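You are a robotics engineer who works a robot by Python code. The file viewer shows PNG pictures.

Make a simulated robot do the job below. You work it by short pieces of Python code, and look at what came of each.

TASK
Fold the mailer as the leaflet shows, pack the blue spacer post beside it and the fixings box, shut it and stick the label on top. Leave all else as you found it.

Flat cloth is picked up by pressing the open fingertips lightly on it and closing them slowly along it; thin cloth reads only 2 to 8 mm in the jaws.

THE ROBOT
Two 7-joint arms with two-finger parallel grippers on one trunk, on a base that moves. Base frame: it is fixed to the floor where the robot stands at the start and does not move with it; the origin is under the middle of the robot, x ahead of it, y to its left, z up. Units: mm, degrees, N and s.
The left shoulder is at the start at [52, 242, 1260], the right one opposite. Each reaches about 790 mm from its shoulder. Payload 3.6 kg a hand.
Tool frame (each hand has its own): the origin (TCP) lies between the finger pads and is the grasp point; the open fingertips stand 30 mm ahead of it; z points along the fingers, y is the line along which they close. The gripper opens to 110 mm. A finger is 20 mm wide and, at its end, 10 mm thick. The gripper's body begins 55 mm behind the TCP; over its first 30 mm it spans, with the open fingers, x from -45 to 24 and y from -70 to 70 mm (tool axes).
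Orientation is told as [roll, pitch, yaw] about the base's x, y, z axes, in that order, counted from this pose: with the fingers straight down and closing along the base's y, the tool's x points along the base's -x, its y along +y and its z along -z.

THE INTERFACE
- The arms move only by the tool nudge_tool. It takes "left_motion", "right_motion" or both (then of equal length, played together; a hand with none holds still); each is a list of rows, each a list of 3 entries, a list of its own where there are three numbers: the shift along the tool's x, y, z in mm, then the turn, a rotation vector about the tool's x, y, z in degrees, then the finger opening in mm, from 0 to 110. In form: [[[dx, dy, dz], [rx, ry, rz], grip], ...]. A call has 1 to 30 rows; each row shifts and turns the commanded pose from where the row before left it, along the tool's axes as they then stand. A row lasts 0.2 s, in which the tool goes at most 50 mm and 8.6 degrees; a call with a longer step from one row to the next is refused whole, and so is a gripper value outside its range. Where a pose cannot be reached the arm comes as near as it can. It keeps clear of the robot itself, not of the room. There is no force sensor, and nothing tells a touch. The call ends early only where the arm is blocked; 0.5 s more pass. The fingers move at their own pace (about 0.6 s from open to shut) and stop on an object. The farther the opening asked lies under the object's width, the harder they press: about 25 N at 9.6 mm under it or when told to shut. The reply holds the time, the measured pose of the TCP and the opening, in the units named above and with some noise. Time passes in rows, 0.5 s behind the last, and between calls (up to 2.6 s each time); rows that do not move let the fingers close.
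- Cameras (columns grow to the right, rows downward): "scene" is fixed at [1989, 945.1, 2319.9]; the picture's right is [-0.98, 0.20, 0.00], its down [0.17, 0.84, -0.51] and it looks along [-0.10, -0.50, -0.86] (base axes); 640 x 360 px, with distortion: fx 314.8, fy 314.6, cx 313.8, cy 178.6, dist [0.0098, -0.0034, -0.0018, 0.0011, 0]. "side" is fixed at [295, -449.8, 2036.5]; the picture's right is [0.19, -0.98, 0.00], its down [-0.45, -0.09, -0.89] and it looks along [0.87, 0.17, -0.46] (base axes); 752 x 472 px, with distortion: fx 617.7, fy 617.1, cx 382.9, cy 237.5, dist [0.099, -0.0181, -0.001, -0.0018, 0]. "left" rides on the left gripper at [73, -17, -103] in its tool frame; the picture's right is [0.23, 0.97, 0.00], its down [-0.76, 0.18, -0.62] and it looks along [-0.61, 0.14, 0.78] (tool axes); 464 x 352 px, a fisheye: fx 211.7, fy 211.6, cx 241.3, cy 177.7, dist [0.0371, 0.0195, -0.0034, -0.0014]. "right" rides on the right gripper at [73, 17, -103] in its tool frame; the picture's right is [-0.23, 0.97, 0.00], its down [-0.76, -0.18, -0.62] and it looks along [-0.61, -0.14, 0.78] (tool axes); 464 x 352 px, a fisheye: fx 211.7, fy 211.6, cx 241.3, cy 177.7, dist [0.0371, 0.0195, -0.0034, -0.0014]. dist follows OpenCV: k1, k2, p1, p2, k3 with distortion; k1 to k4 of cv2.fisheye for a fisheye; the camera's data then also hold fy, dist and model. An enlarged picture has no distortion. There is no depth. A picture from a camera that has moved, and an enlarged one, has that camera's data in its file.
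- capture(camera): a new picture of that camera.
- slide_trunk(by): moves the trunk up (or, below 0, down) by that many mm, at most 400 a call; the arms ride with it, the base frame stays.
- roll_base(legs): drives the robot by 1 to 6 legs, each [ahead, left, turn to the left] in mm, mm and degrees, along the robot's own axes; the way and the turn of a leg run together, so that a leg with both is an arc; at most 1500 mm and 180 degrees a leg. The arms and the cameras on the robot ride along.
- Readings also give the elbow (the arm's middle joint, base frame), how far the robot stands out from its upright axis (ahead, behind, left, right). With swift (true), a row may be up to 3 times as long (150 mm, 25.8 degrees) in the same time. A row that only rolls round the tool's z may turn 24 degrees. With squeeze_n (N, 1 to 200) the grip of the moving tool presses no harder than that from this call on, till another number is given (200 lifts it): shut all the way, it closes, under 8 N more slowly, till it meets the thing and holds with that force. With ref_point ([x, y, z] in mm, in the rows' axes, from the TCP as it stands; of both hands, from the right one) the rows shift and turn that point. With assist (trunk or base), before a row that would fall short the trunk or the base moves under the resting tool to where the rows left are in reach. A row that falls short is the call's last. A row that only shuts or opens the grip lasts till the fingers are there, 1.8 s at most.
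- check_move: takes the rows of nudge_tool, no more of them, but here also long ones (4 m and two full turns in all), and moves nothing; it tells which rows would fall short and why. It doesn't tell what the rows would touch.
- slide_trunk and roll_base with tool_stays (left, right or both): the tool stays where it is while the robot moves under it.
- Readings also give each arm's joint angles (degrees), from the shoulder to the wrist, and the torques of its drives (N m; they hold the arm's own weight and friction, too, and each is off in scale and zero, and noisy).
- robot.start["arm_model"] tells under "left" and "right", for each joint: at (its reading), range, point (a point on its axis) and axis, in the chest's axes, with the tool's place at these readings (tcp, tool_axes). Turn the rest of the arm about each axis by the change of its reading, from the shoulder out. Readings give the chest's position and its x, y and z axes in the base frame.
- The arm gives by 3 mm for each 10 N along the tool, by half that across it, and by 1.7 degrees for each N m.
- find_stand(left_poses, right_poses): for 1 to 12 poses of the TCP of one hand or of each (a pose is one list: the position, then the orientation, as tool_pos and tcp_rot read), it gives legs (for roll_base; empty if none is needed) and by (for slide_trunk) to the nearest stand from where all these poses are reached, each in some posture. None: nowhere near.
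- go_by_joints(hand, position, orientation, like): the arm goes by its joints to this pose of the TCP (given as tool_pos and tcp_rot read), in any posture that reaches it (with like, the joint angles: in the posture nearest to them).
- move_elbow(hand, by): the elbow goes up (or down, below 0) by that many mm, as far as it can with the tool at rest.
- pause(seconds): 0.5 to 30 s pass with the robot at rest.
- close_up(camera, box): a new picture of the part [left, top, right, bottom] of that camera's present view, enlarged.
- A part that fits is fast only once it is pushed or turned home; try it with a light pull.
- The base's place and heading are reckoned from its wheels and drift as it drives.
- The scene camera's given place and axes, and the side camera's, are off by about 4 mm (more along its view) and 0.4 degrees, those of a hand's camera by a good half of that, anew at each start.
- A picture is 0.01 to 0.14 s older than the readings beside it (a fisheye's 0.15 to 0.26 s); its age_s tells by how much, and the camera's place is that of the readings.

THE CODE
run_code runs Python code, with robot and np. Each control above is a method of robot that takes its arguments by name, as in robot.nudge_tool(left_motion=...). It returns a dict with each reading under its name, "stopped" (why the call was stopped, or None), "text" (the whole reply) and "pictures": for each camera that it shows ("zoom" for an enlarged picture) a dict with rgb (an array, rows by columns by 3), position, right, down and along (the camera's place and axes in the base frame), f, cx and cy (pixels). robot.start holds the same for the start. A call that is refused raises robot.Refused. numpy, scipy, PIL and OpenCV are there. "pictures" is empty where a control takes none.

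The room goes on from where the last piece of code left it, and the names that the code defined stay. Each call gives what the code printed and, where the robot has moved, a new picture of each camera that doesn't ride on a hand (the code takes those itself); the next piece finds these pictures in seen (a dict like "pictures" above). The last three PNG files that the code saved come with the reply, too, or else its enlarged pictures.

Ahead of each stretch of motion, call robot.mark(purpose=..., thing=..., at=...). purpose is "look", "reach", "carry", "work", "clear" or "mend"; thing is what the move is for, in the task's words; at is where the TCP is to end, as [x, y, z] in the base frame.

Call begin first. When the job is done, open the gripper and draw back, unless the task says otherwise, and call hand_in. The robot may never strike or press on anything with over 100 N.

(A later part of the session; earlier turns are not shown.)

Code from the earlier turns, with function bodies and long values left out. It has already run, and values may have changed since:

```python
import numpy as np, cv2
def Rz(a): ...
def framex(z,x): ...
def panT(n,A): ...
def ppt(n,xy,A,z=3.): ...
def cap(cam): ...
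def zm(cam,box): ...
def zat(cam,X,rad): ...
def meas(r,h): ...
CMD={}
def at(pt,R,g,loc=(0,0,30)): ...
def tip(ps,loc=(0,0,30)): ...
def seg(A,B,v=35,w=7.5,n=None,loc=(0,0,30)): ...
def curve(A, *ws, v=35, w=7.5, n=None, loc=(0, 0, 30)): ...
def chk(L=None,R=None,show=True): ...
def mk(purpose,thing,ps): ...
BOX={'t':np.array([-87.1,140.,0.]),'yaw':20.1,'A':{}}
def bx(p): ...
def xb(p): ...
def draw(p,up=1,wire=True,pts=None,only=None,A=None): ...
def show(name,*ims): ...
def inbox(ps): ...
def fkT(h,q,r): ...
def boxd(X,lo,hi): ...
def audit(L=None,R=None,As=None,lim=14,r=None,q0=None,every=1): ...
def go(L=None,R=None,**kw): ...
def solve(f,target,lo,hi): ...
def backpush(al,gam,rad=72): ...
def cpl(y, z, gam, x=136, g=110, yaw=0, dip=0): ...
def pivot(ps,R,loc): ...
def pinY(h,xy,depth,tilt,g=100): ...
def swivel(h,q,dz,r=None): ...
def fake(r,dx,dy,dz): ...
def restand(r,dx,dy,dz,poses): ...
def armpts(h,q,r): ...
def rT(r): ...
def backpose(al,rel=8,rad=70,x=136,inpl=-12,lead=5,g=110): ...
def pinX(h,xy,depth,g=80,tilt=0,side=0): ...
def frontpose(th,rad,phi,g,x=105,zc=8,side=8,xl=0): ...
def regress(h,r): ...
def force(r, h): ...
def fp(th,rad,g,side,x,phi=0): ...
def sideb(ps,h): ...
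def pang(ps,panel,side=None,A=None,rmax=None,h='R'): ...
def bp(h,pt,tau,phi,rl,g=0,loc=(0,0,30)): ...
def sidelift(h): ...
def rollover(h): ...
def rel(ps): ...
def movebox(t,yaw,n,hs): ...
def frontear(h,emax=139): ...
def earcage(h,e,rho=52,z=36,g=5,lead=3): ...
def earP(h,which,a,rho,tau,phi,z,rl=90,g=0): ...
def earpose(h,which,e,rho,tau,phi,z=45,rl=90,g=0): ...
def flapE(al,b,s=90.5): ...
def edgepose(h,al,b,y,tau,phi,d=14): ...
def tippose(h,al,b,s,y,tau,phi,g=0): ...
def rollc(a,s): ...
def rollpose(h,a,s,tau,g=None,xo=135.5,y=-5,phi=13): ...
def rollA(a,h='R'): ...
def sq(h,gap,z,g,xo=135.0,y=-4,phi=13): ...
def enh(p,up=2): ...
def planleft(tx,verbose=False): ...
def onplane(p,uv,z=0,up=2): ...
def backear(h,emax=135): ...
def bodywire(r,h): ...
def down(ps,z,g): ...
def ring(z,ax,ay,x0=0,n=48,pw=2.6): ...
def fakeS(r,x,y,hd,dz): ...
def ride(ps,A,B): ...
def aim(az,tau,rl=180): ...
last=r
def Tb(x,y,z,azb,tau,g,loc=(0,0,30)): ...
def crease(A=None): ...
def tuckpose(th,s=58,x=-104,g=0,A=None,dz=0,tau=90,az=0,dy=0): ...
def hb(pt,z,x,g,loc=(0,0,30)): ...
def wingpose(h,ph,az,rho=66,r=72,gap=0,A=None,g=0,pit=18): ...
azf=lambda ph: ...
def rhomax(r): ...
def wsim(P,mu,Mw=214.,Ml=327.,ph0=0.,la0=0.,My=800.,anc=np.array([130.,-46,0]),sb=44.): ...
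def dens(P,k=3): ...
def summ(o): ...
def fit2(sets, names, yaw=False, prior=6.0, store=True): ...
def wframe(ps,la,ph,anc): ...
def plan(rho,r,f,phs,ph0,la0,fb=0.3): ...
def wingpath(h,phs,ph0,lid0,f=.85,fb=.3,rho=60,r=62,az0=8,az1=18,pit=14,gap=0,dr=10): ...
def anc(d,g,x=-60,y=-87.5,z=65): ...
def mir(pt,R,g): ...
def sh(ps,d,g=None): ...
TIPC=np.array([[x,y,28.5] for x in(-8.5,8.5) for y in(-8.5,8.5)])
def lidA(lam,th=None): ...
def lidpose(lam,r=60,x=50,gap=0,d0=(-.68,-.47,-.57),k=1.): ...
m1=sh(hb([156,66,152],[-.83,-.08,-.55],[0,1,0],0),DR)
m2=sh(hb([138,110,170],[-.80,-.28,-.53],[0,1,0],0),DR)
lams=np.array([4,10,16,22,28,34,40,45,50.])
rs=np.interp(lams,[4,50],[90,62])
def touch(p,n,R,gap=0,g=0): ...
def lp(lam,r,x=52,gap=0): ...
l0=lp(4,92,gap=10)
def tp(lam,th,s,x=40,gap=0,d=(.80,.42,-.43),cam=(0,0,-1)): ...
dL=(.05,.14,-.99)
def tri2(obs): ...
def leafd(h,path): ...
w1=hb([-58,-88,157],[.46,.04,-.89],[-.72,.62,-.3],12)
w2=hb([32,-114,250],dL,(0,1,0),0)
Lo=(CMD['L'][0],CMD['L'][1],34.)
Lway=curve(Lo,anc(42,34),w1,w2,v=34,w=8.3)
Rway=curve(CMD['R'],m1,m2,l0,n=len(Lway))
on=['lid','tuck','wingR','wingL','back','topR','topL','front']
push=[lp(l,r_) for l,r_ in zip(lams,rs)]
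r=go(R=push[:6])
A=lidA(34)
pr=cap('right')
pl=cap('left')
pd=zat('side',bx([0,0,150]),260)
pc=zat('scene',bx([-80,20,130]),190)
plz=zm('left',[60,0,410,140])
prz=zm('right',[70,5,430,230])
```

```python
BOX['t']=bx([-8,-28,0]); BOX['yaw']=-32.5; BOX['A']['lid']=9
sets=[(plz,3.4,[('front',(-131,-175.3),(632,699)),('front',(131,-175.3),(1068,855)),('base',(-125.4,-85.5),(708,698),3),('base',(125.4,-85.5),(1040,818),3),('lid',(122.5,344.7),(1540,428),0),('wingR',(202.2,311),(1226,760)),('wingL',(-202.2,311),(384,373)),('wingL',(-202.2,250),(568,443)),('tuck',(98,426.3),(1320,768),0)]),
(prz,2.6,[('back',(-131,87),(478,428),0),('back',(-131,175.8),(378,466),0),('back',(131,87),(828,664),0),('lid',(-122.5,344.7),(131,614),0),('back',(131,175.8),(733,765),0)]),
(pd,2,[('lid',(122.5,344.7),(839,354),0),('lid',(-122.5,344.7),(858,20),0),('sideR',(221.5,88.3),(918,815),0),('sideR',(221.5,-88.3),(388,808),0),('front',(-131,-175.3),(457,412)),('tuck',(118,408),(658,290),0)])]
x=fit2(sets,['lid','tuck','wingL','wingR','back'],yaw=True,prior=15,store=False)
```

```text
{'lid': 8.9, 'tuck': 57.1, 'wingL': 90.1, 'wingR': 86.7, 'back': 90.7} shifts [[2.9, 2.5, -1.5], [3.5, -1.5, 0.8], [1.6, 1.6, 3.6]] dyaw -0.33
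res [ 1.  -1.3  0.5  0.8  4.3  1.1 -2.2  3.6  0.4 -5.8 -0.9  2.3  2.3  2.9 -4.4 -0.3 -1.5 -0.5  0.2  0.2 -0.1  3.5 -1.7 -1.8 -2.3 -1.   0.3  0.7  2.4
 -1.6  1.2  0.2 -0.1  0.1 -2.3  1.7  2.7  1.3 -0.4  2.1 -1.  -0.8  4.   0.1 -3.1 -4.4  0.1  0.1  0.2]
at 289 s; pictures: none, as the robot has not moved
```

```python
BOX['t']=bx([2.9,1.5,0]); BOX['yaw']=-32.8; BOX['A'].update(lid=8.9,tuck=59,back=90.7)
def eq(lam,th0=59.,l0=3.8):
    th=th0
    for i in range(8):
        a=lam+th; s=67 if a<98 else 50; Ml=max(0,min(lam-l0,24+.18*lam)-4*np.sin(np.radians(lam)))
        y=s*np.sin(np.radians(a)); th=th0+Ml*y/(169*np.sin(np.radians(lam))+y)
    return th
def tp(lam,th,s=50,x=25,gap=0,tilt=8.,g=0):
    # left fingertips on the tuck: s is where their rear edge lies
    A=lidA(lam,th); Rl,tl=panT('tuck',A); R=framex([0,np.sin(np.radians(tilt)),-np.cos(np.radians(tilt))],[0,1,0])
    e=1 if lam+th>=90+tilt else -1
    p=ppt('tuck',(x,344.7+(s if e>0 else s+17)),A,-1.5-gap)
    return inbox(at(p,R,g,(8.5*e,0,28.5)))
DR=[0,-2,1.0]
ll=np.array([9.6,15,21,27,33,39,45,50.]); Lp0=[tp(l,eq(l)) for l in ll]; As0=[lidA(l,eq(l)) for l in ll]
print([round(eq(l),1) for l in ll],[xb(tip(p)).round().tolist() for p in Lp0], xb(tip(CMD['L'])),xb(tip(CMD['R'])))
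pre=tp(9.6,59,gap=12)
wa=hb([24,-55,296],(0,.14,-.99),(0,1,0),0); wb=hb([25,-16,304],(0,.14,-.99),(0,1,0),0)
Lway=curve(CMD['L'],wa,wb,pre,v=30)
Rf=[lp(l,r_,x=48,gap=7) for l,r_ in zip(ll,np.interp(ll,[10,50],[70,64]))]
Rf[0]=CMD['R']
q=audit(L=Lway,lim=20); q1=audit(L=Lp0,R=Rf,As=As0,q0=q,lim=20)
ths=np.linspace(eq(50),105,6)[1:]; Lp=[tp(50,t) for t in ths]; Lp2=[tp(l,106) for l in(56,62,68)]
q2=audit(L=Lp+Lp2,R=[lp(50,64,x=48)]*5+[lp(l,64,x=48) for l in(56,62,68)],As=[lidA(50,t) for t in ths]+[lidA(l,106) for l in(56,62,68)],q0=q1,lim=16)
c=chk(L=Lway+Lp0+Lp+Lp2)
```

```text
[np.float64(62.6), np.float64(65.1), np.float64(67.3), np.float64(68.9), np.float64(68.4), np.float64(67.8), np.float64(67.2), np.float64(66.7)] [[25.0, 4.0, 280.0], [25.0, -15.0, 268.0], [25.0, -33.0, 253.0], [25.0, -49.0, 237.0], [25.0, -64.0, 222.0], [25.0, -77.0, 207.0], [25.0, -89.0, 191.0], [25.0, -98.0, 176.0]] [ 47.3 -82.  250. ] [ 34.7  84.5 158.5]
5 rows; near: L fing-tuck 11@4, R fing-lid 0@0, R body-lid 15@0, R body-wingR 19@0
  L q end [130, 23, -100, 110, -100, 98, 48] margin [38, 46, 47, 17, 63, 65, 102] min|j6| 95 maxdq 8 err 0.0 0.0 elb [-197.  239.  532.]
8 rows; near: L fing-tuck 0@0, R fing-lid 0@0, R body-lid 15@0, R body-wingR 19@0
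  L q end [119, 22, -104, 137, -116, 89, 81] margin [41, 45, 43, 7, 48, 67, 91] min|j6| 88 maxdq 4 err 0.0 0.0 elb [-182.  260.  477.]
  R q end [86, 31, -90, 95, -76, 57, 12] margin [82, 45, 57, 49, 88, 85, 160] min|j6| 57 maxdq 9 err 0.0 0.0 elb [450. -65. 318.]
8 rows; near: L fing-front 12@7, L fing-lid 13@7, L fing-tuck 0@0, R fing-lid 0@0
  L q end [110, 19, -114, 134, -129, 84, 85] margin [51, 42, 33, 8, 35, 76, 87] min|j6| 83 maxdq 3 err 0.0 0.0 elb [-165.  268.  429.]
  R q end [86, 33, -93, 103, -85, 48, 20] margin [84, 54, 54, 41, 79, 108, 152] min|j6| 48 maxdq 2 err 0.0 0.0 elb [457. -75. 316.]
check(21 rows): every row is in reach
at 289 s; pictures: scene, side
```

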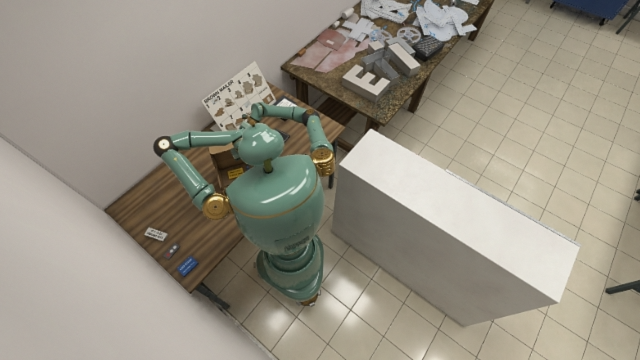

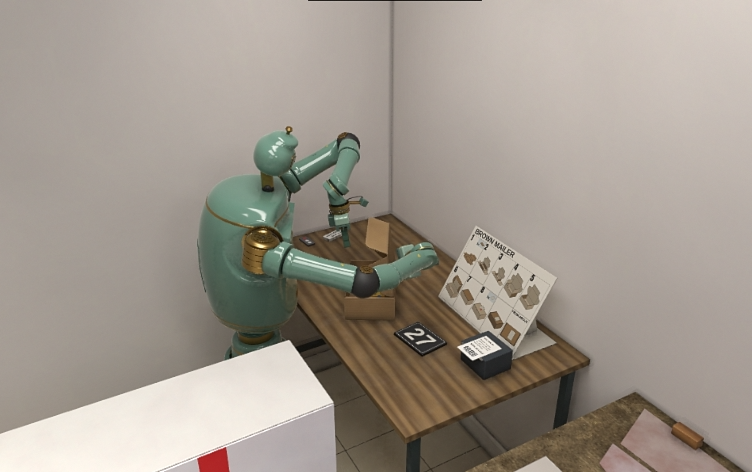

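```python
Rf=[lp(l,r_,x=38,gap=7) for l,r_ in zip(ll,np.interp(ll,[10,50],[70,64]))]; Rf[0]=CMD['R']; Rf[1]=CMD['R']
Lw=[sh(p,[0,0,2]) for p in Lway]
mk('reach','mailer tuck flap',pre); r=go(L=Lw,quiet=True)
mk('work','mailer lid',Lp0[4]); r=go(L=Lp0[:5],R=Rf[:5]); print(force(r,'L'),force(r,'R'))
A=As0[4]
pr=cap('right'); pl=cap('left'); pd=zat('side',bx([0,0,150]),260); pc=zat('scene',bx([-80,20,130]),190)
show('a.png',draw(pr,2,only=['lid','back'],A=A),draw(pl,2,only=['tuck','lid','topR','topL','front'],A=A)); show('b.png',draw(pd,1.4,only=on,A=A),draw(pc,1.4,wire=False))
```

```text
Traceback (most recent call last):
  File "code224", line 4, in <module>
    mk('work','mailer lid',Lp0[4]); r=go(L=Lp0[:5],R=Rf[:5]); print(force(r,'L'),force(r,'R'))
                                      ~~^^^^^^^^^^^^^^^^^^^^
Refused: row 3 steps farther than a row can; nothing moved
at 292 s; pictures: scene, side
```

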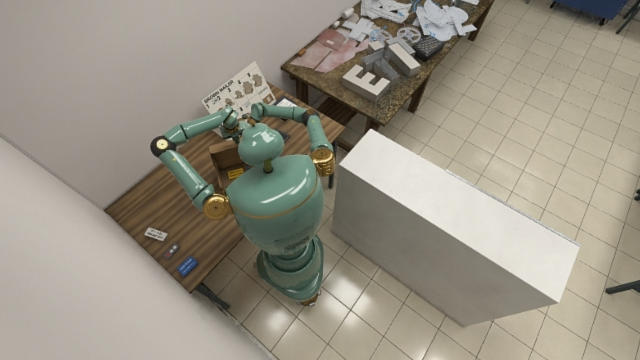

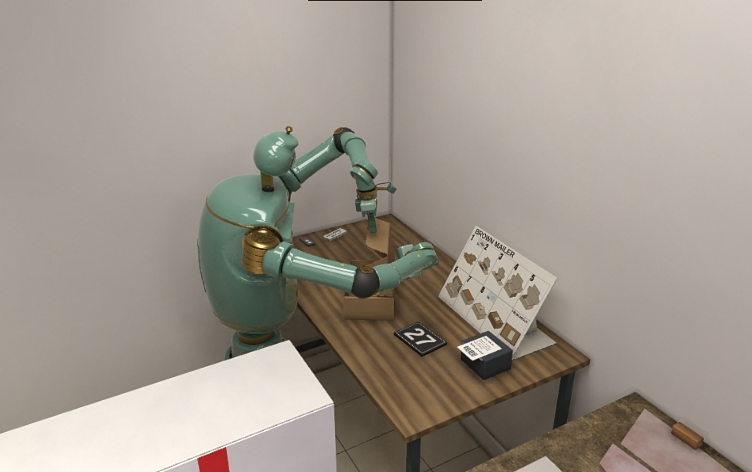

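```python
Rt=[CMD['R']]*2+seg(CMD['R'],Rf[4],n=3)
print([round(float(pang(p,'lid',h='R',A=BOX['A'])),1) for p in Rt],[xb(tip(p)).round().tolist() for p in Rt])
pl=cap('left'); show('c.png',draw(pl,2,only=['tuck','lid']))
mk('work','mailer lid',Lp0[4]); r=go(L=Lp0[:5],R=Rt); print(force(r,'L'),force(r,'R'))
A=As0[4]
pr=cap('right'); pl=cap('left'); pd=zat('side',bx([0,0,150]),260); pc=zat('scene',bx([-80,20,130]),190)
show('a.png',draw(pr,2,only=['lid','back'],A=A),draw(pl,2,only=['tuck','lid','topR','topL','front'],A=A)); show('b.png',draw(pd,1.4,only=on,A=A),draw(pc,1.4,wire=False))
```

```text
[9.8, 9.8, 15.2, 21.8, 28.1] [[35.0, 85.0, 159.0], [35.0, 85.0, 159.0], [33.0, 77.0, 158.0], [31.0, 69.0, 158.0], [29.0, 62.0, 158.0]]
L tip [ 60.9 130.6 221.2] err [ 1.5  0.7 -1.2] rot [ 0.  -0.   0.2] w 0.2 elb [-196.  255.  499.] q [124, 24, -100, 129, -109, 92, 69]
R tip [129.8 233.6 159.2] err [-0.8  0.4  1.1] rot [-0.1  0.1  0.2] w 0.1 elb [435. -45. 320.] q [86, 27, -88, 85, -71, 66, 7]
[ 0.4  1.1 -4.1] [-0.7  1.4  0.2]
at 293 s; pictures: scene, side, c.png, a.png, b.png
```

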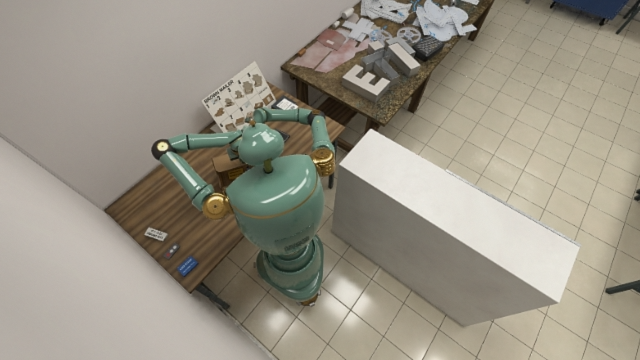

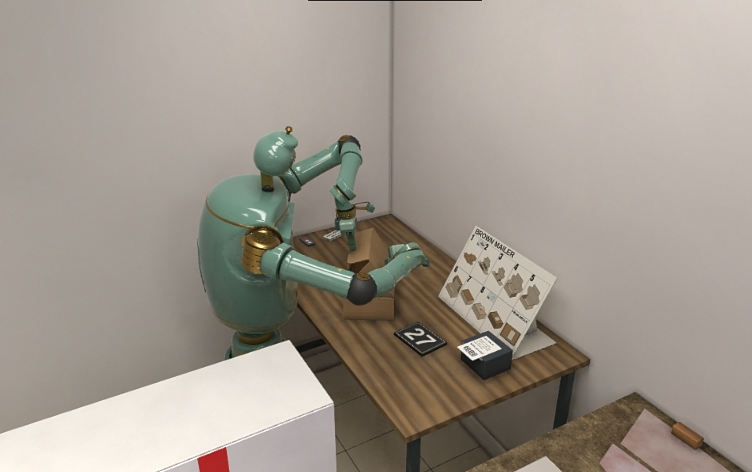

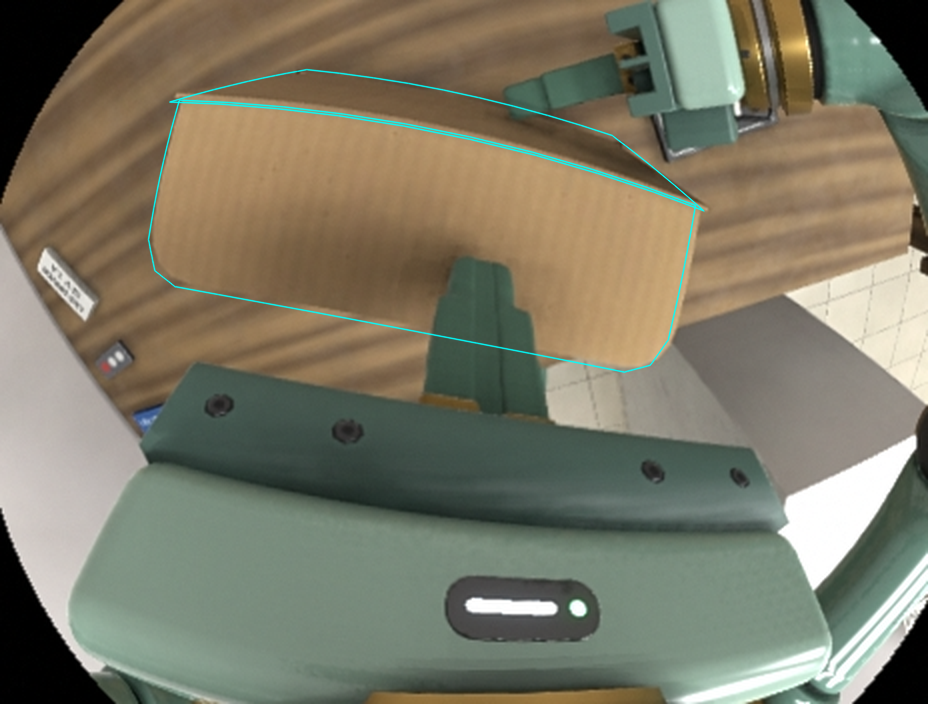

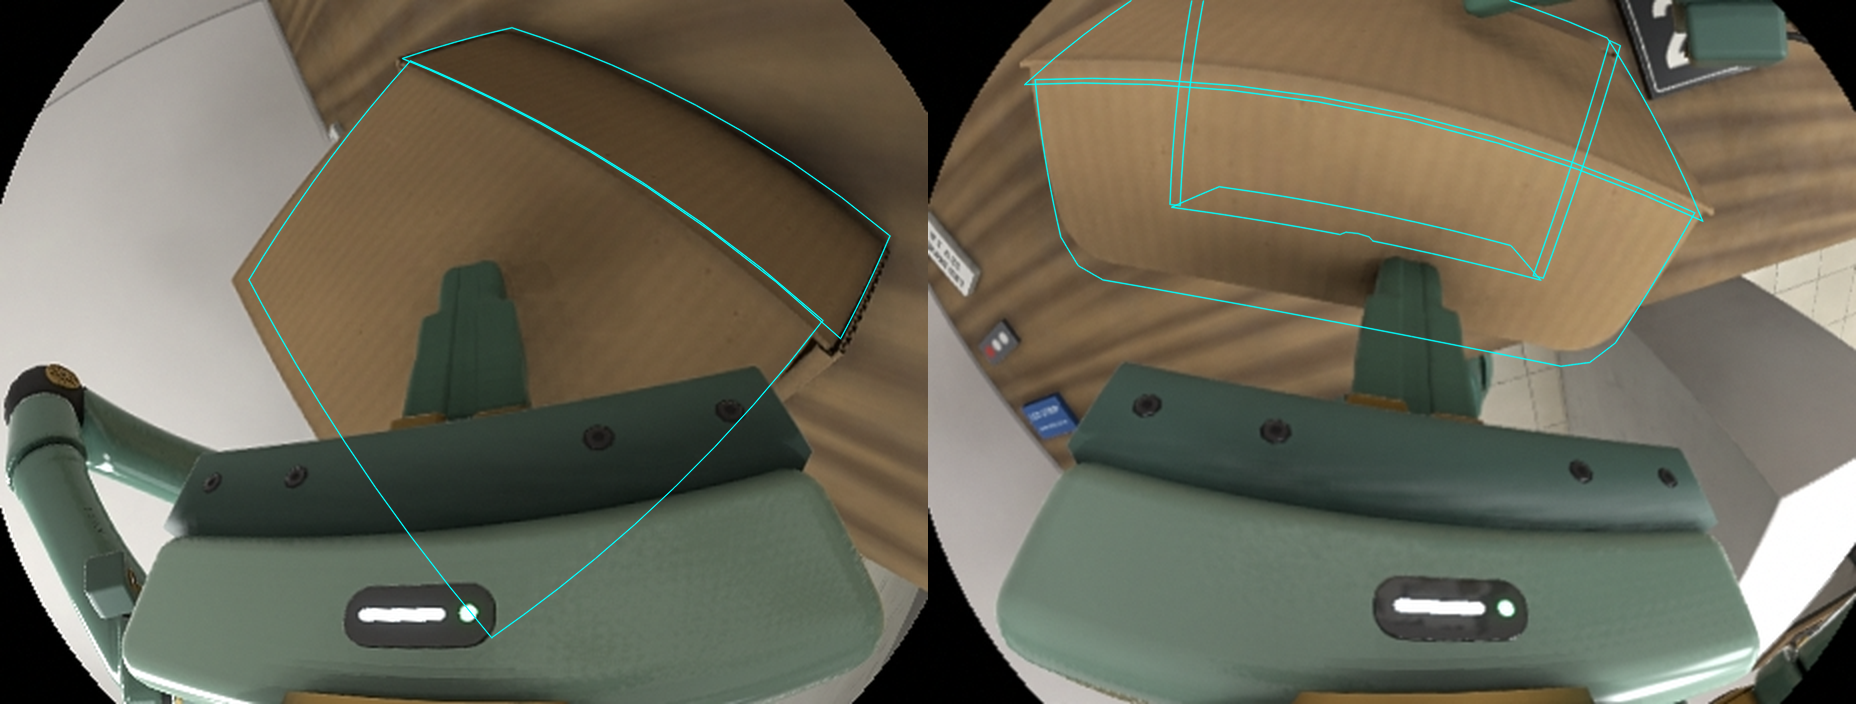

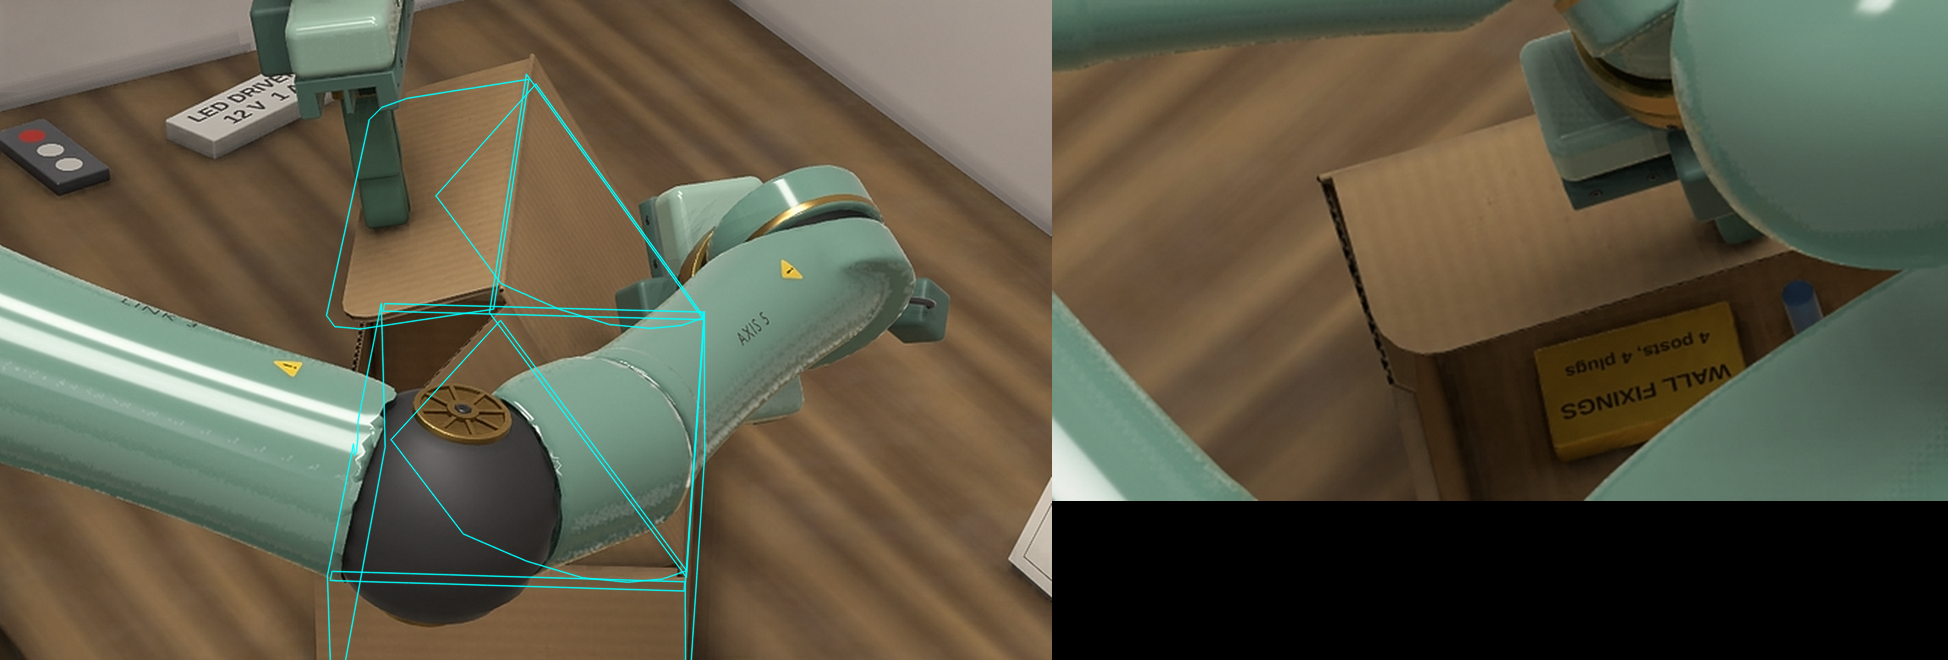

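```python
z1=zat('side',bx([125,45,95]),80); z2=zat('scene',bx([-135,10,110]),90); z3=zm('right',[370,130,450,210])
show('a.png',draw(z1,1.3,wire=False),draw(z2,1.5,wire=False)); show('b.png',draw(z3,1.8,wire=False)); show('c.png',draw(pd,2,wire=False))
```

```text
at 293 s; pictures: a.png, b.png, c.png
```

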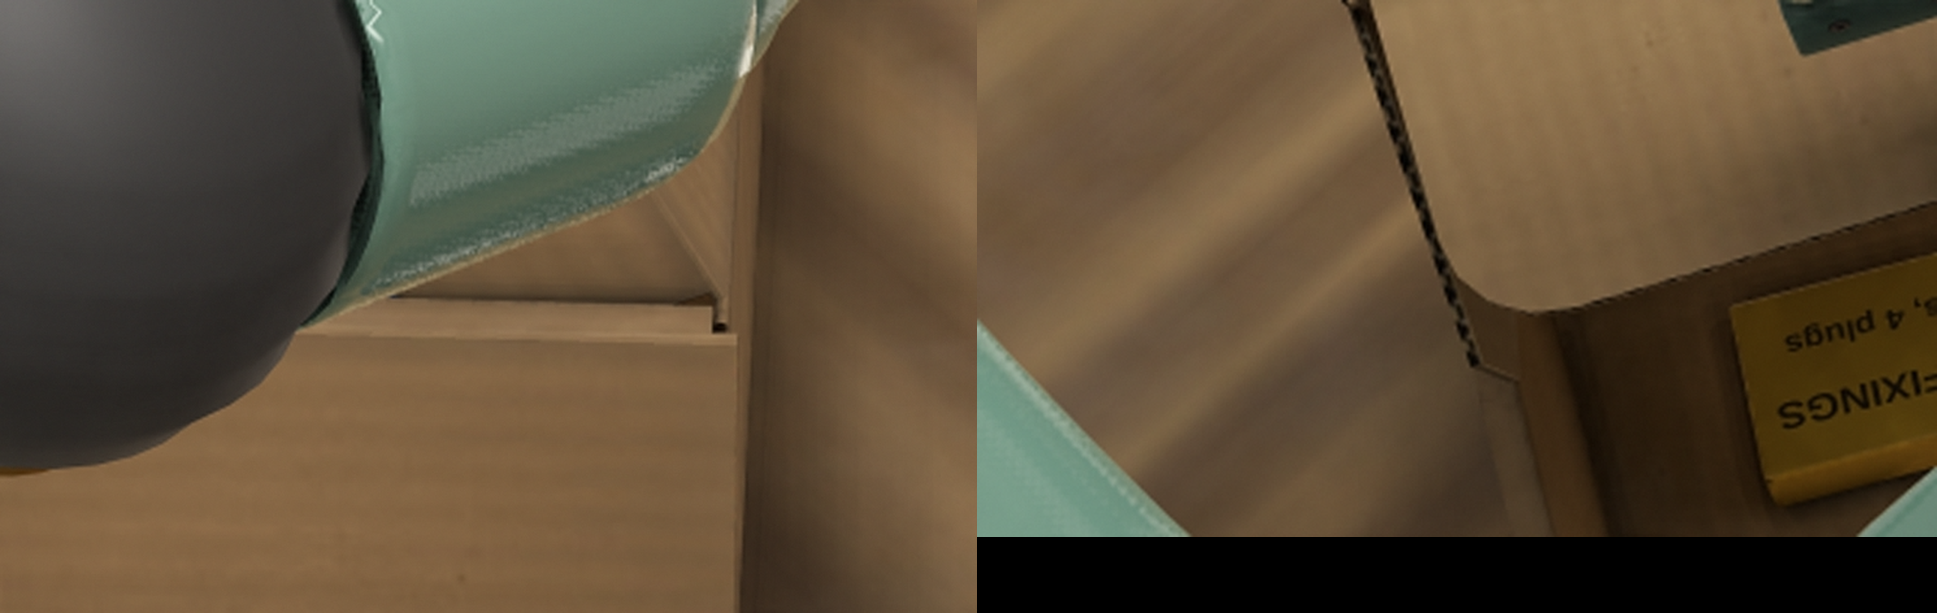

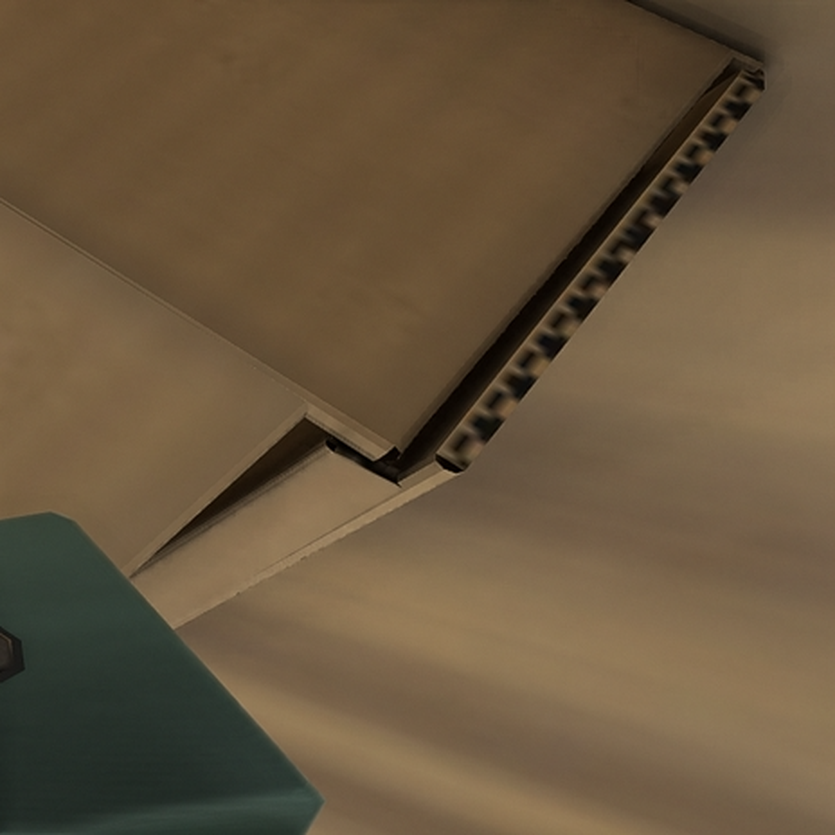

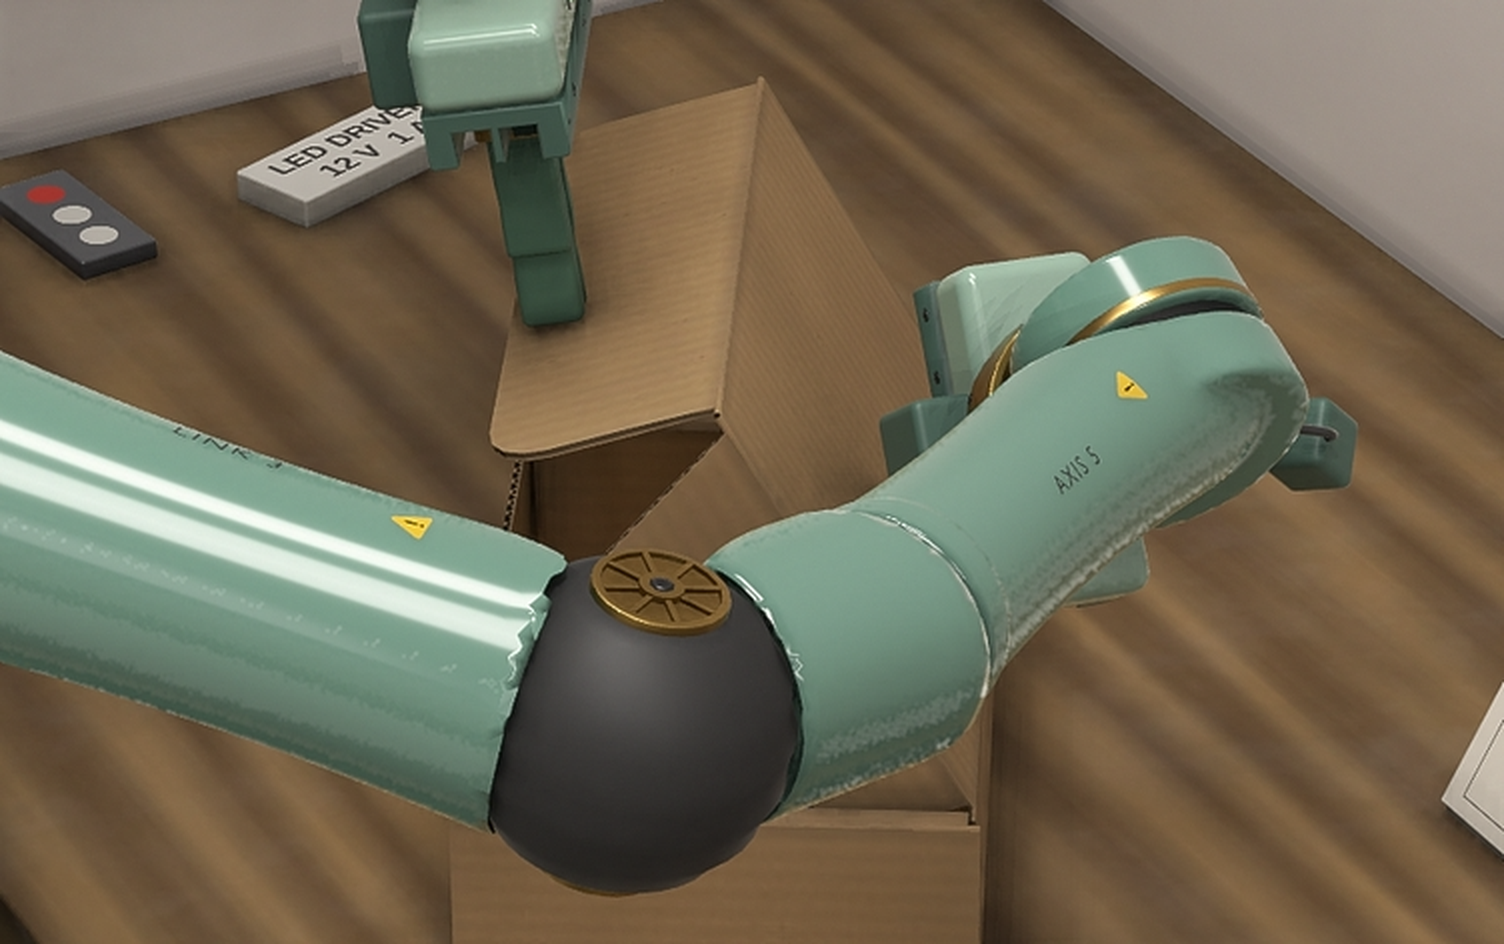

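```python
BOX['A'].update(lid=29,tuck=68)
sets=[(pl,2,[('lid',(-122.5,344.7),(94,65),0),('lid',(122.5,344.7),(786,212),0),('tuck',(98,426.3),(647,350),0),('tuck',(-98,426.3),(172,260),0),('back',(131,175.8),(686,56),0)]),
(pr,2,[('back',(-131,87),(511,29),0),('back',(-131,175.8),(399,66),0),('back',(131,87),(886,245),0),('lid',(-122.5,344.7),(232,280),0),('back',(131,175.8),(829,349),0)]),
(pd,2,[('lid',(122.5,344.7),(718,415),0),('lid',(-122.5,344.7),(762,78),0),('sideR',(221.5,88.3),(979,828),0),('sideR',(221.5,-88.3),(451,820),0),('tuck',(98,426.3),(491,437),0)])]
x=fit2(sets,['lid','tuck'],yaw=True,prior=15,store=False)
def where(h,panel,A,d=(0,0,0),org=(0,0,0)):
    Rw,tw=panT(panel,A); P,R=meas(last,h)
    return ((np.array([xb(P+R@c) for c in TIPC])-d-tw)@Rw-org).round(1)
A=dict(BOX['A'],lid=x[0],tuck=x[1]); print(where('L','tuck',A,x[2:5],(0,344.7,0))); print(where('R','lid',A,x[5:8],(0,175.8,0)))
```

```text
{'lid': 28.0, 'tuck': 78.2} shifts [[1.4, -6.9, -3.9], [0.4, -6.5, 1.8], [-11.0, -6.1, -3.0]] dyaw -0.1
res [-1.  -0.3  1.8 -1.3 -5.8  1.4  4.9  3.2  1.8 -4.1  0.1 -0.5 -0.3 -0.8  2.5  0.7 -1.3 -0.5 -1.  -0.6  0.5  1.4 -0.1  0.  -0.4  0.1  1.7  0.5  4.5
  0.5 -2.4  1.3 -2.8 -1.4 -1.  -0.9 -0.7 -0.4 -0.2]
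[[16.  69.9 -6.1]
 [33.  69.8 -6.1]
 [16.  53.1 -3.5]
 [33.  53.  -3.5]]
[[ 27.4  79.  -11. ]
 [ 36.9  65.3  -7.4]
 [ 20.6  70.8 -24.3]
 [ 30.   57.1 -20.6]]
at 293 s; pictures: none, as the robot has not moved
```

```python
BOX['t']=bx([0.5,-6.5,0]); BOX['A'].update(lid=28,tuck=77)
nom=tp(28.7,77,s=53); dLo=CMD['L'][0]-nom[0]; print(Rz(-BOX['yaw'])@dLo)
def tq(lam,th,s=53,k=1.): p=tp(lam,th,s); return (p[0]+dLo*k,p[1],p[2])
ll=[33,37.5,42,46,50]; Lp1=[tq(l,t) for l,t in zip(ll,[77,77,77,77.5,78])]
DR=[0,0,0]
Rend=lp(50,64,x=36,gap=-1.5)
Rt=seg(CMD['R'],lp(46,64,x=36,gap=5),n=4)+[Rend]
print([round(float(pang(p,'lid',h='R',A=BOX['A'])),1) for p in Rt],[xb(tip(p)).round().tolist() for p in Rt],[xb(tip(p)).round().tolist() for p in Lp1])
q=audit(L=Lp1,R=Rt,As=[lidA(l,77) for l in ll],lim=14)
mk('work','mailer lid',Lp1[-1]); r=go(L=Lp1,R=Rt); print(force(r,'L'),force(r,'R'))
A=lidA(50,78)
pr=cap('right'); pl=cap('left'); pd=zat('side',bx([0,-10,130]),230)
show('a.png',draw(pr,2,only=['lid','back'],A=A),draw(pl,2,only=['tuck','lid'],A=A)); show('b.png',draw(pd,2,only=['lid','tuck','front','topR'],A=A))
```

```text
[-0.5 -2.2 -2. ]
[27.7, 32.3, 37.0, 41.7, 51.6] [[28.0, 64.0, 155.0], [28.0, 59.0, 152.0], [27.0, 55.0, 149.0], [27.0, 50.0, 147.0], [27.0, 43.0, 139.0]] [[24.0, -67.0, 212.0], [24.0, -77.0, 200.0], [24.0, -85.0, 188.0], [24.0, -92.0, 176.0], [25.0, -97.0, 164.0]]
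5 rows; near: L fing-tuck 0@0, L arm-chest 35@4, R fing-lid 0@4
  L q end [117, 22, -105, 138, -119, 89, 83] margin [48, 45, 42, 6, 45, 72, 89] min|j6| 89 maxdq 3 err 0.0 0.0 elb [-178.  263.  467.]
  R q end [85, 30, -90, 96, -78, 55, 15] margin [84, 50, 57, 48, 86, 100, 157] min|j6| 55 maxdq 2 err 0.0 0.0 elb [445. -61. 313.]
L tip [ 37.4  95.5 162.8] err [-0.1 -0.7 -1.2] rot [-0.1  0.3  0.3] w 0.2 elb [-174.  264.  463.] q [117, 21, -105, 138, -119, 90, 83]
R tip [115.3 212.7 139.3] err [-0.1 -0.1  0.4] rot [0.3 0.3 0.1] w 0.1 elb [447. -59. 311.] q [85, 30, -90, 96, -77, 55, 15]
[-0.   3.3 -0.4] [-1.3 -0.4 -3.8]
at 294 s; pictures: scene, side, a.png, b.png
```

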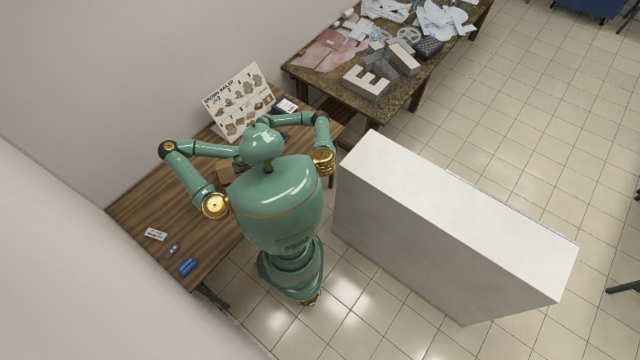

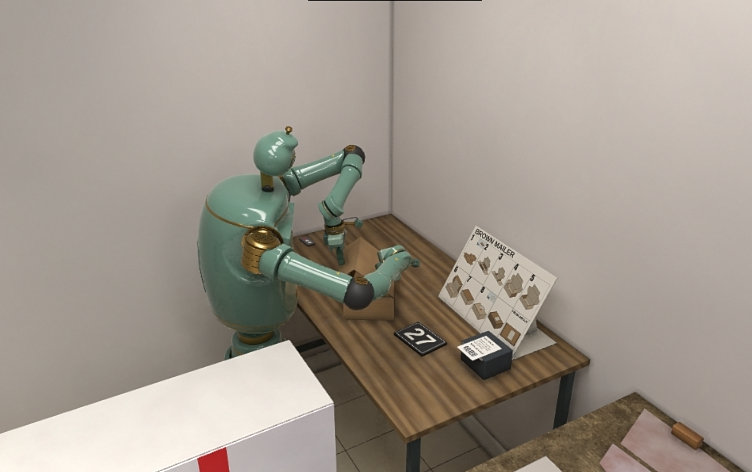

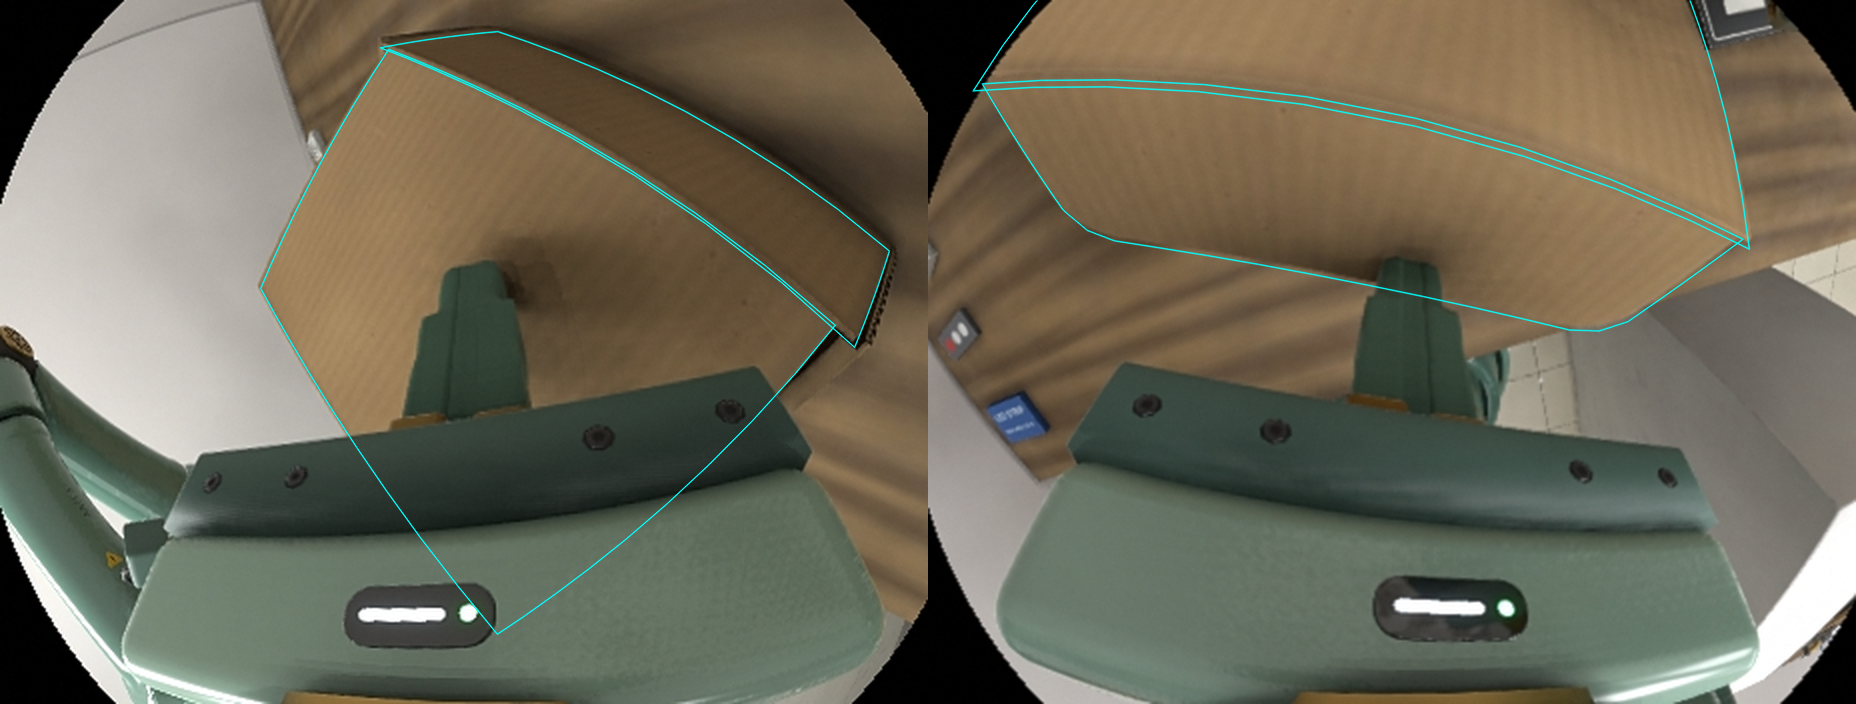

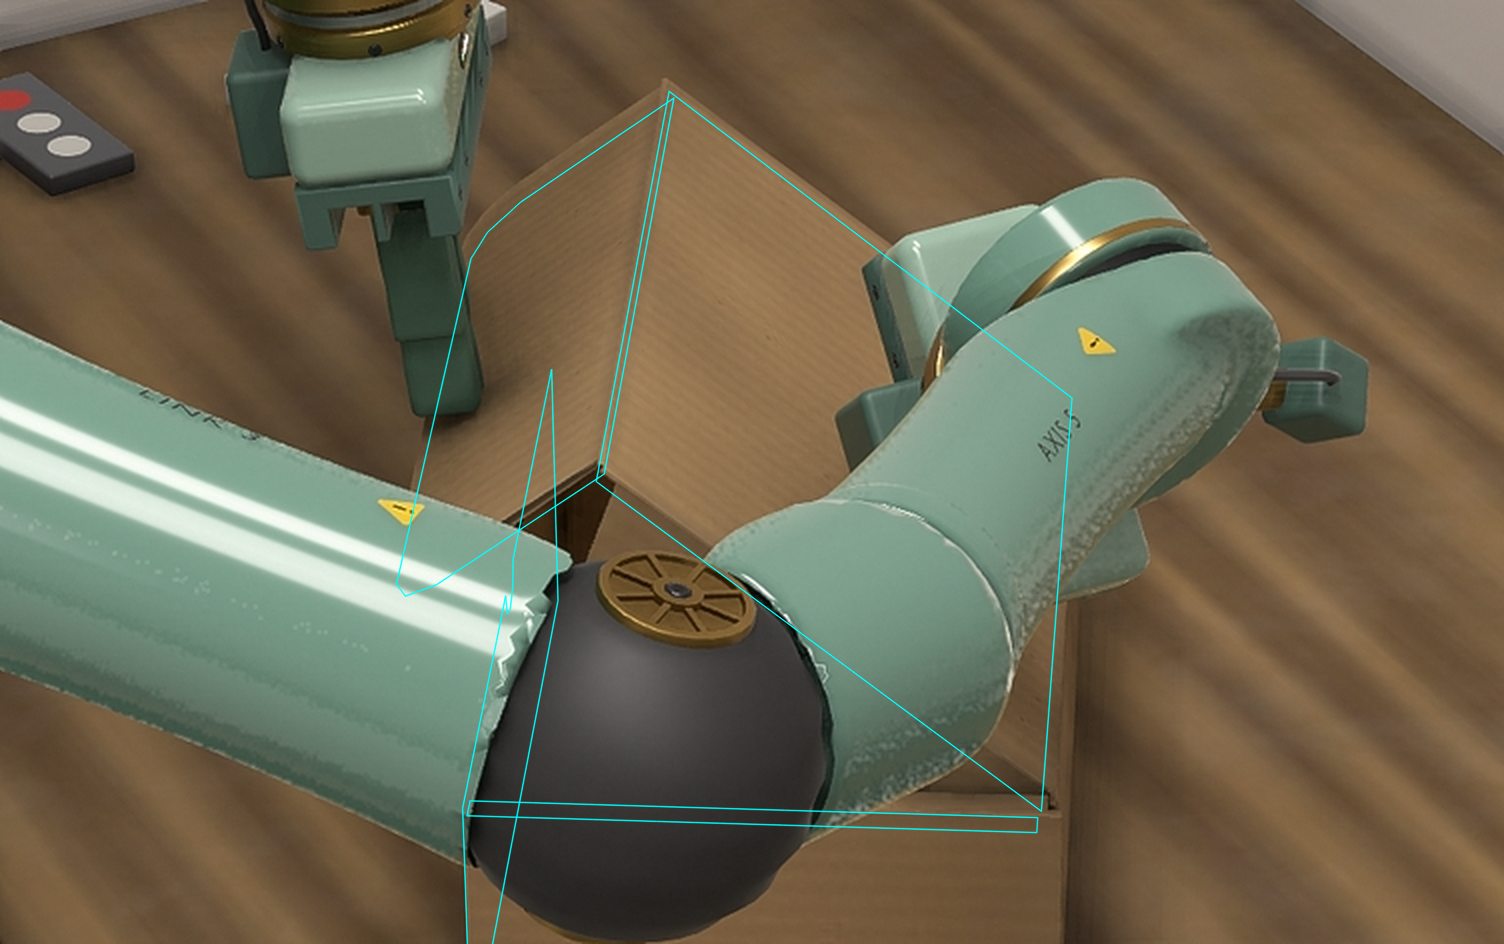

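```python
BOX['A'].update(lid=50,tuck=77)
sets=[(pl,2,[('lid',(122.5,344.7),(824,243),0),('tuck',(98,426.3),(652,331),0),('tuck',(-98,426.3),(184,241),0)]),
(pr,2,[('back',(-131,87),(497,27),0),('back',(-131,175.8),(383,42),0),('back',(131,87),(890,247),0),('lid',(-122.5,344.7),(258,288),0),('back',(131,175.8),(857,341),0)]),
(pd,2,[('lid',(122.5,344.7),(601,465),0),('lid',(-122.5,344.7),(665,78),0),('sideR',(221.5,88.3),(1061,817),0),('tuck',(-118,408),(500,192),0),('back',(131,175.8),(1060,798),0)])]
x=fit2(sets,['lid','tuck','back'],yaw=True,prior=10,store=False)
A=dict(BOX['A'],lid=x[0],tuck=x[1],back=x[2]); print(where('L','tuck',A,x[3:6],(0,344.7,0))); print(where('R','lid',A,x[6:9],(0,175.8,0)))
```

```text
{'lid': 50.9, 'tuck': 76.1, 'back': 90.6} shifts [[0.6, 5.1, 3.8], [-0.4, -0.3, 0.2], [1.8, 1.4, 7.1]] dyaw 0.17
res [ 3.6 -1.5 -4.3  0.2  1.8  1.2  0.1  0.5  0.4 -0.2  0.6 -3.   0.8  1.  -1.2  2.8  0.5  0.7 -0.4 -0.  -0.   0.  -0.8  0.5  1.2 -0.3 -1.2 -0.9  2.5
 -1.7 -1.6  2.5  0.2  0.1  0.7]
[[ 15.5  74.2 -10.1]
 [ 32.5  74.1 -10. ]
 [ 15.5  59.4  -1.6]
 [ 32.5  59.4  -1.5]]
[[ 26.9  76.3  -9. ]
 [ 36.2  64.   -1.8]
 [ 20.1  64.8 -19.6]
 [ 29.4  52.6 -12.4]]
at 294 s; pictures: none, as the robot has not moved
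```

```python
BOX['t']=bx([0,1.5,0]); BOX['A'].update(lid=50.9,tuck=76,back=90.6)
nom=tp(51.5,76,s=58); dLo=CMD['L'][0]-nom[0]; print(Rz(-BOX['yaw'])@dLo)
nomR=lp(51.5,64,x=36); dRo=CMD['R'][0]-nomR[0]; print(Rz(-BOX['yaw'])@dRo)
def rq(lam,pen): p=lp(lam,64,x=36,gap=-pen); return (p[0]+dRo,p[1],p[2])
ll=[51.5,52,53,54,55,56,57]; tt=[77,81,85.5,90,94,98,101]; ss=np.linspace(57.5,54,7)
Lp2=[tq(l,t,s) for l,t,s in zip(ll,tt,ss)]; Rp2=[rq(l,p) for l,p in zip(ll,[2,3,3.5,3.5,3.5,3.5,3.5])]
print([xb(tip(p)).round().tolist() for p in Lp2])
mk('work','mailer tuck flap',Lp2[-1]); r=go(L=Lp2,R=Rp2); print(force(r,'L'),force(r,'R'))
A=lidA(57,101)
pr=cap('right'); pl=cap('left'); pd=zat('side',bx([0,-10,130]),230); pz=zat('side',bx([-50,-80,110]),80)
show('a.png',draw(pr,2,only=['lid','back'],A=A),draw(pl,2,only=['tuck','lid','front'],A=A)); show('b.png',draw(pd,2,only=['lid','tuck','front','topR'],A=A)); show('c.png',draw(pz,2,wire=False))
```

```text
[-0.5  3.2  4.1]
[ 0.  -1.2 -0. ]
[[24.0, -98.0, 163.0], [25.0, -96.0, 159.0], [24.0, -93.0, 153.0], [25.0, -91.0, 148.0], [24.0, -88.0, 143.0], [25.0, -86.0, 138.0], [24.0, -84.0, 135.0]]
L tip [ 48.  109.9 133.2] err [ 2.2  0.8 -1.6] rot [-0.1  0.3  0.3] w 0.2 elb [-167.  266.  449.] q [115, 20, -110, 135, -123, 86, 83]
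R tip [111.5 207.1 131. ] err [-0.8 -0.8 -0.3] rot [0.  0.3 0.2] w 0.1 elb [451. -64. 314.] q [85, 31, -91, 99, -80, 52, 18]
[ 1.8  2.8 -4.6] [ 0.2 -0.6 -0.9]
at 297 s; pictures: scene, side, a.png, b.png, c.png
```

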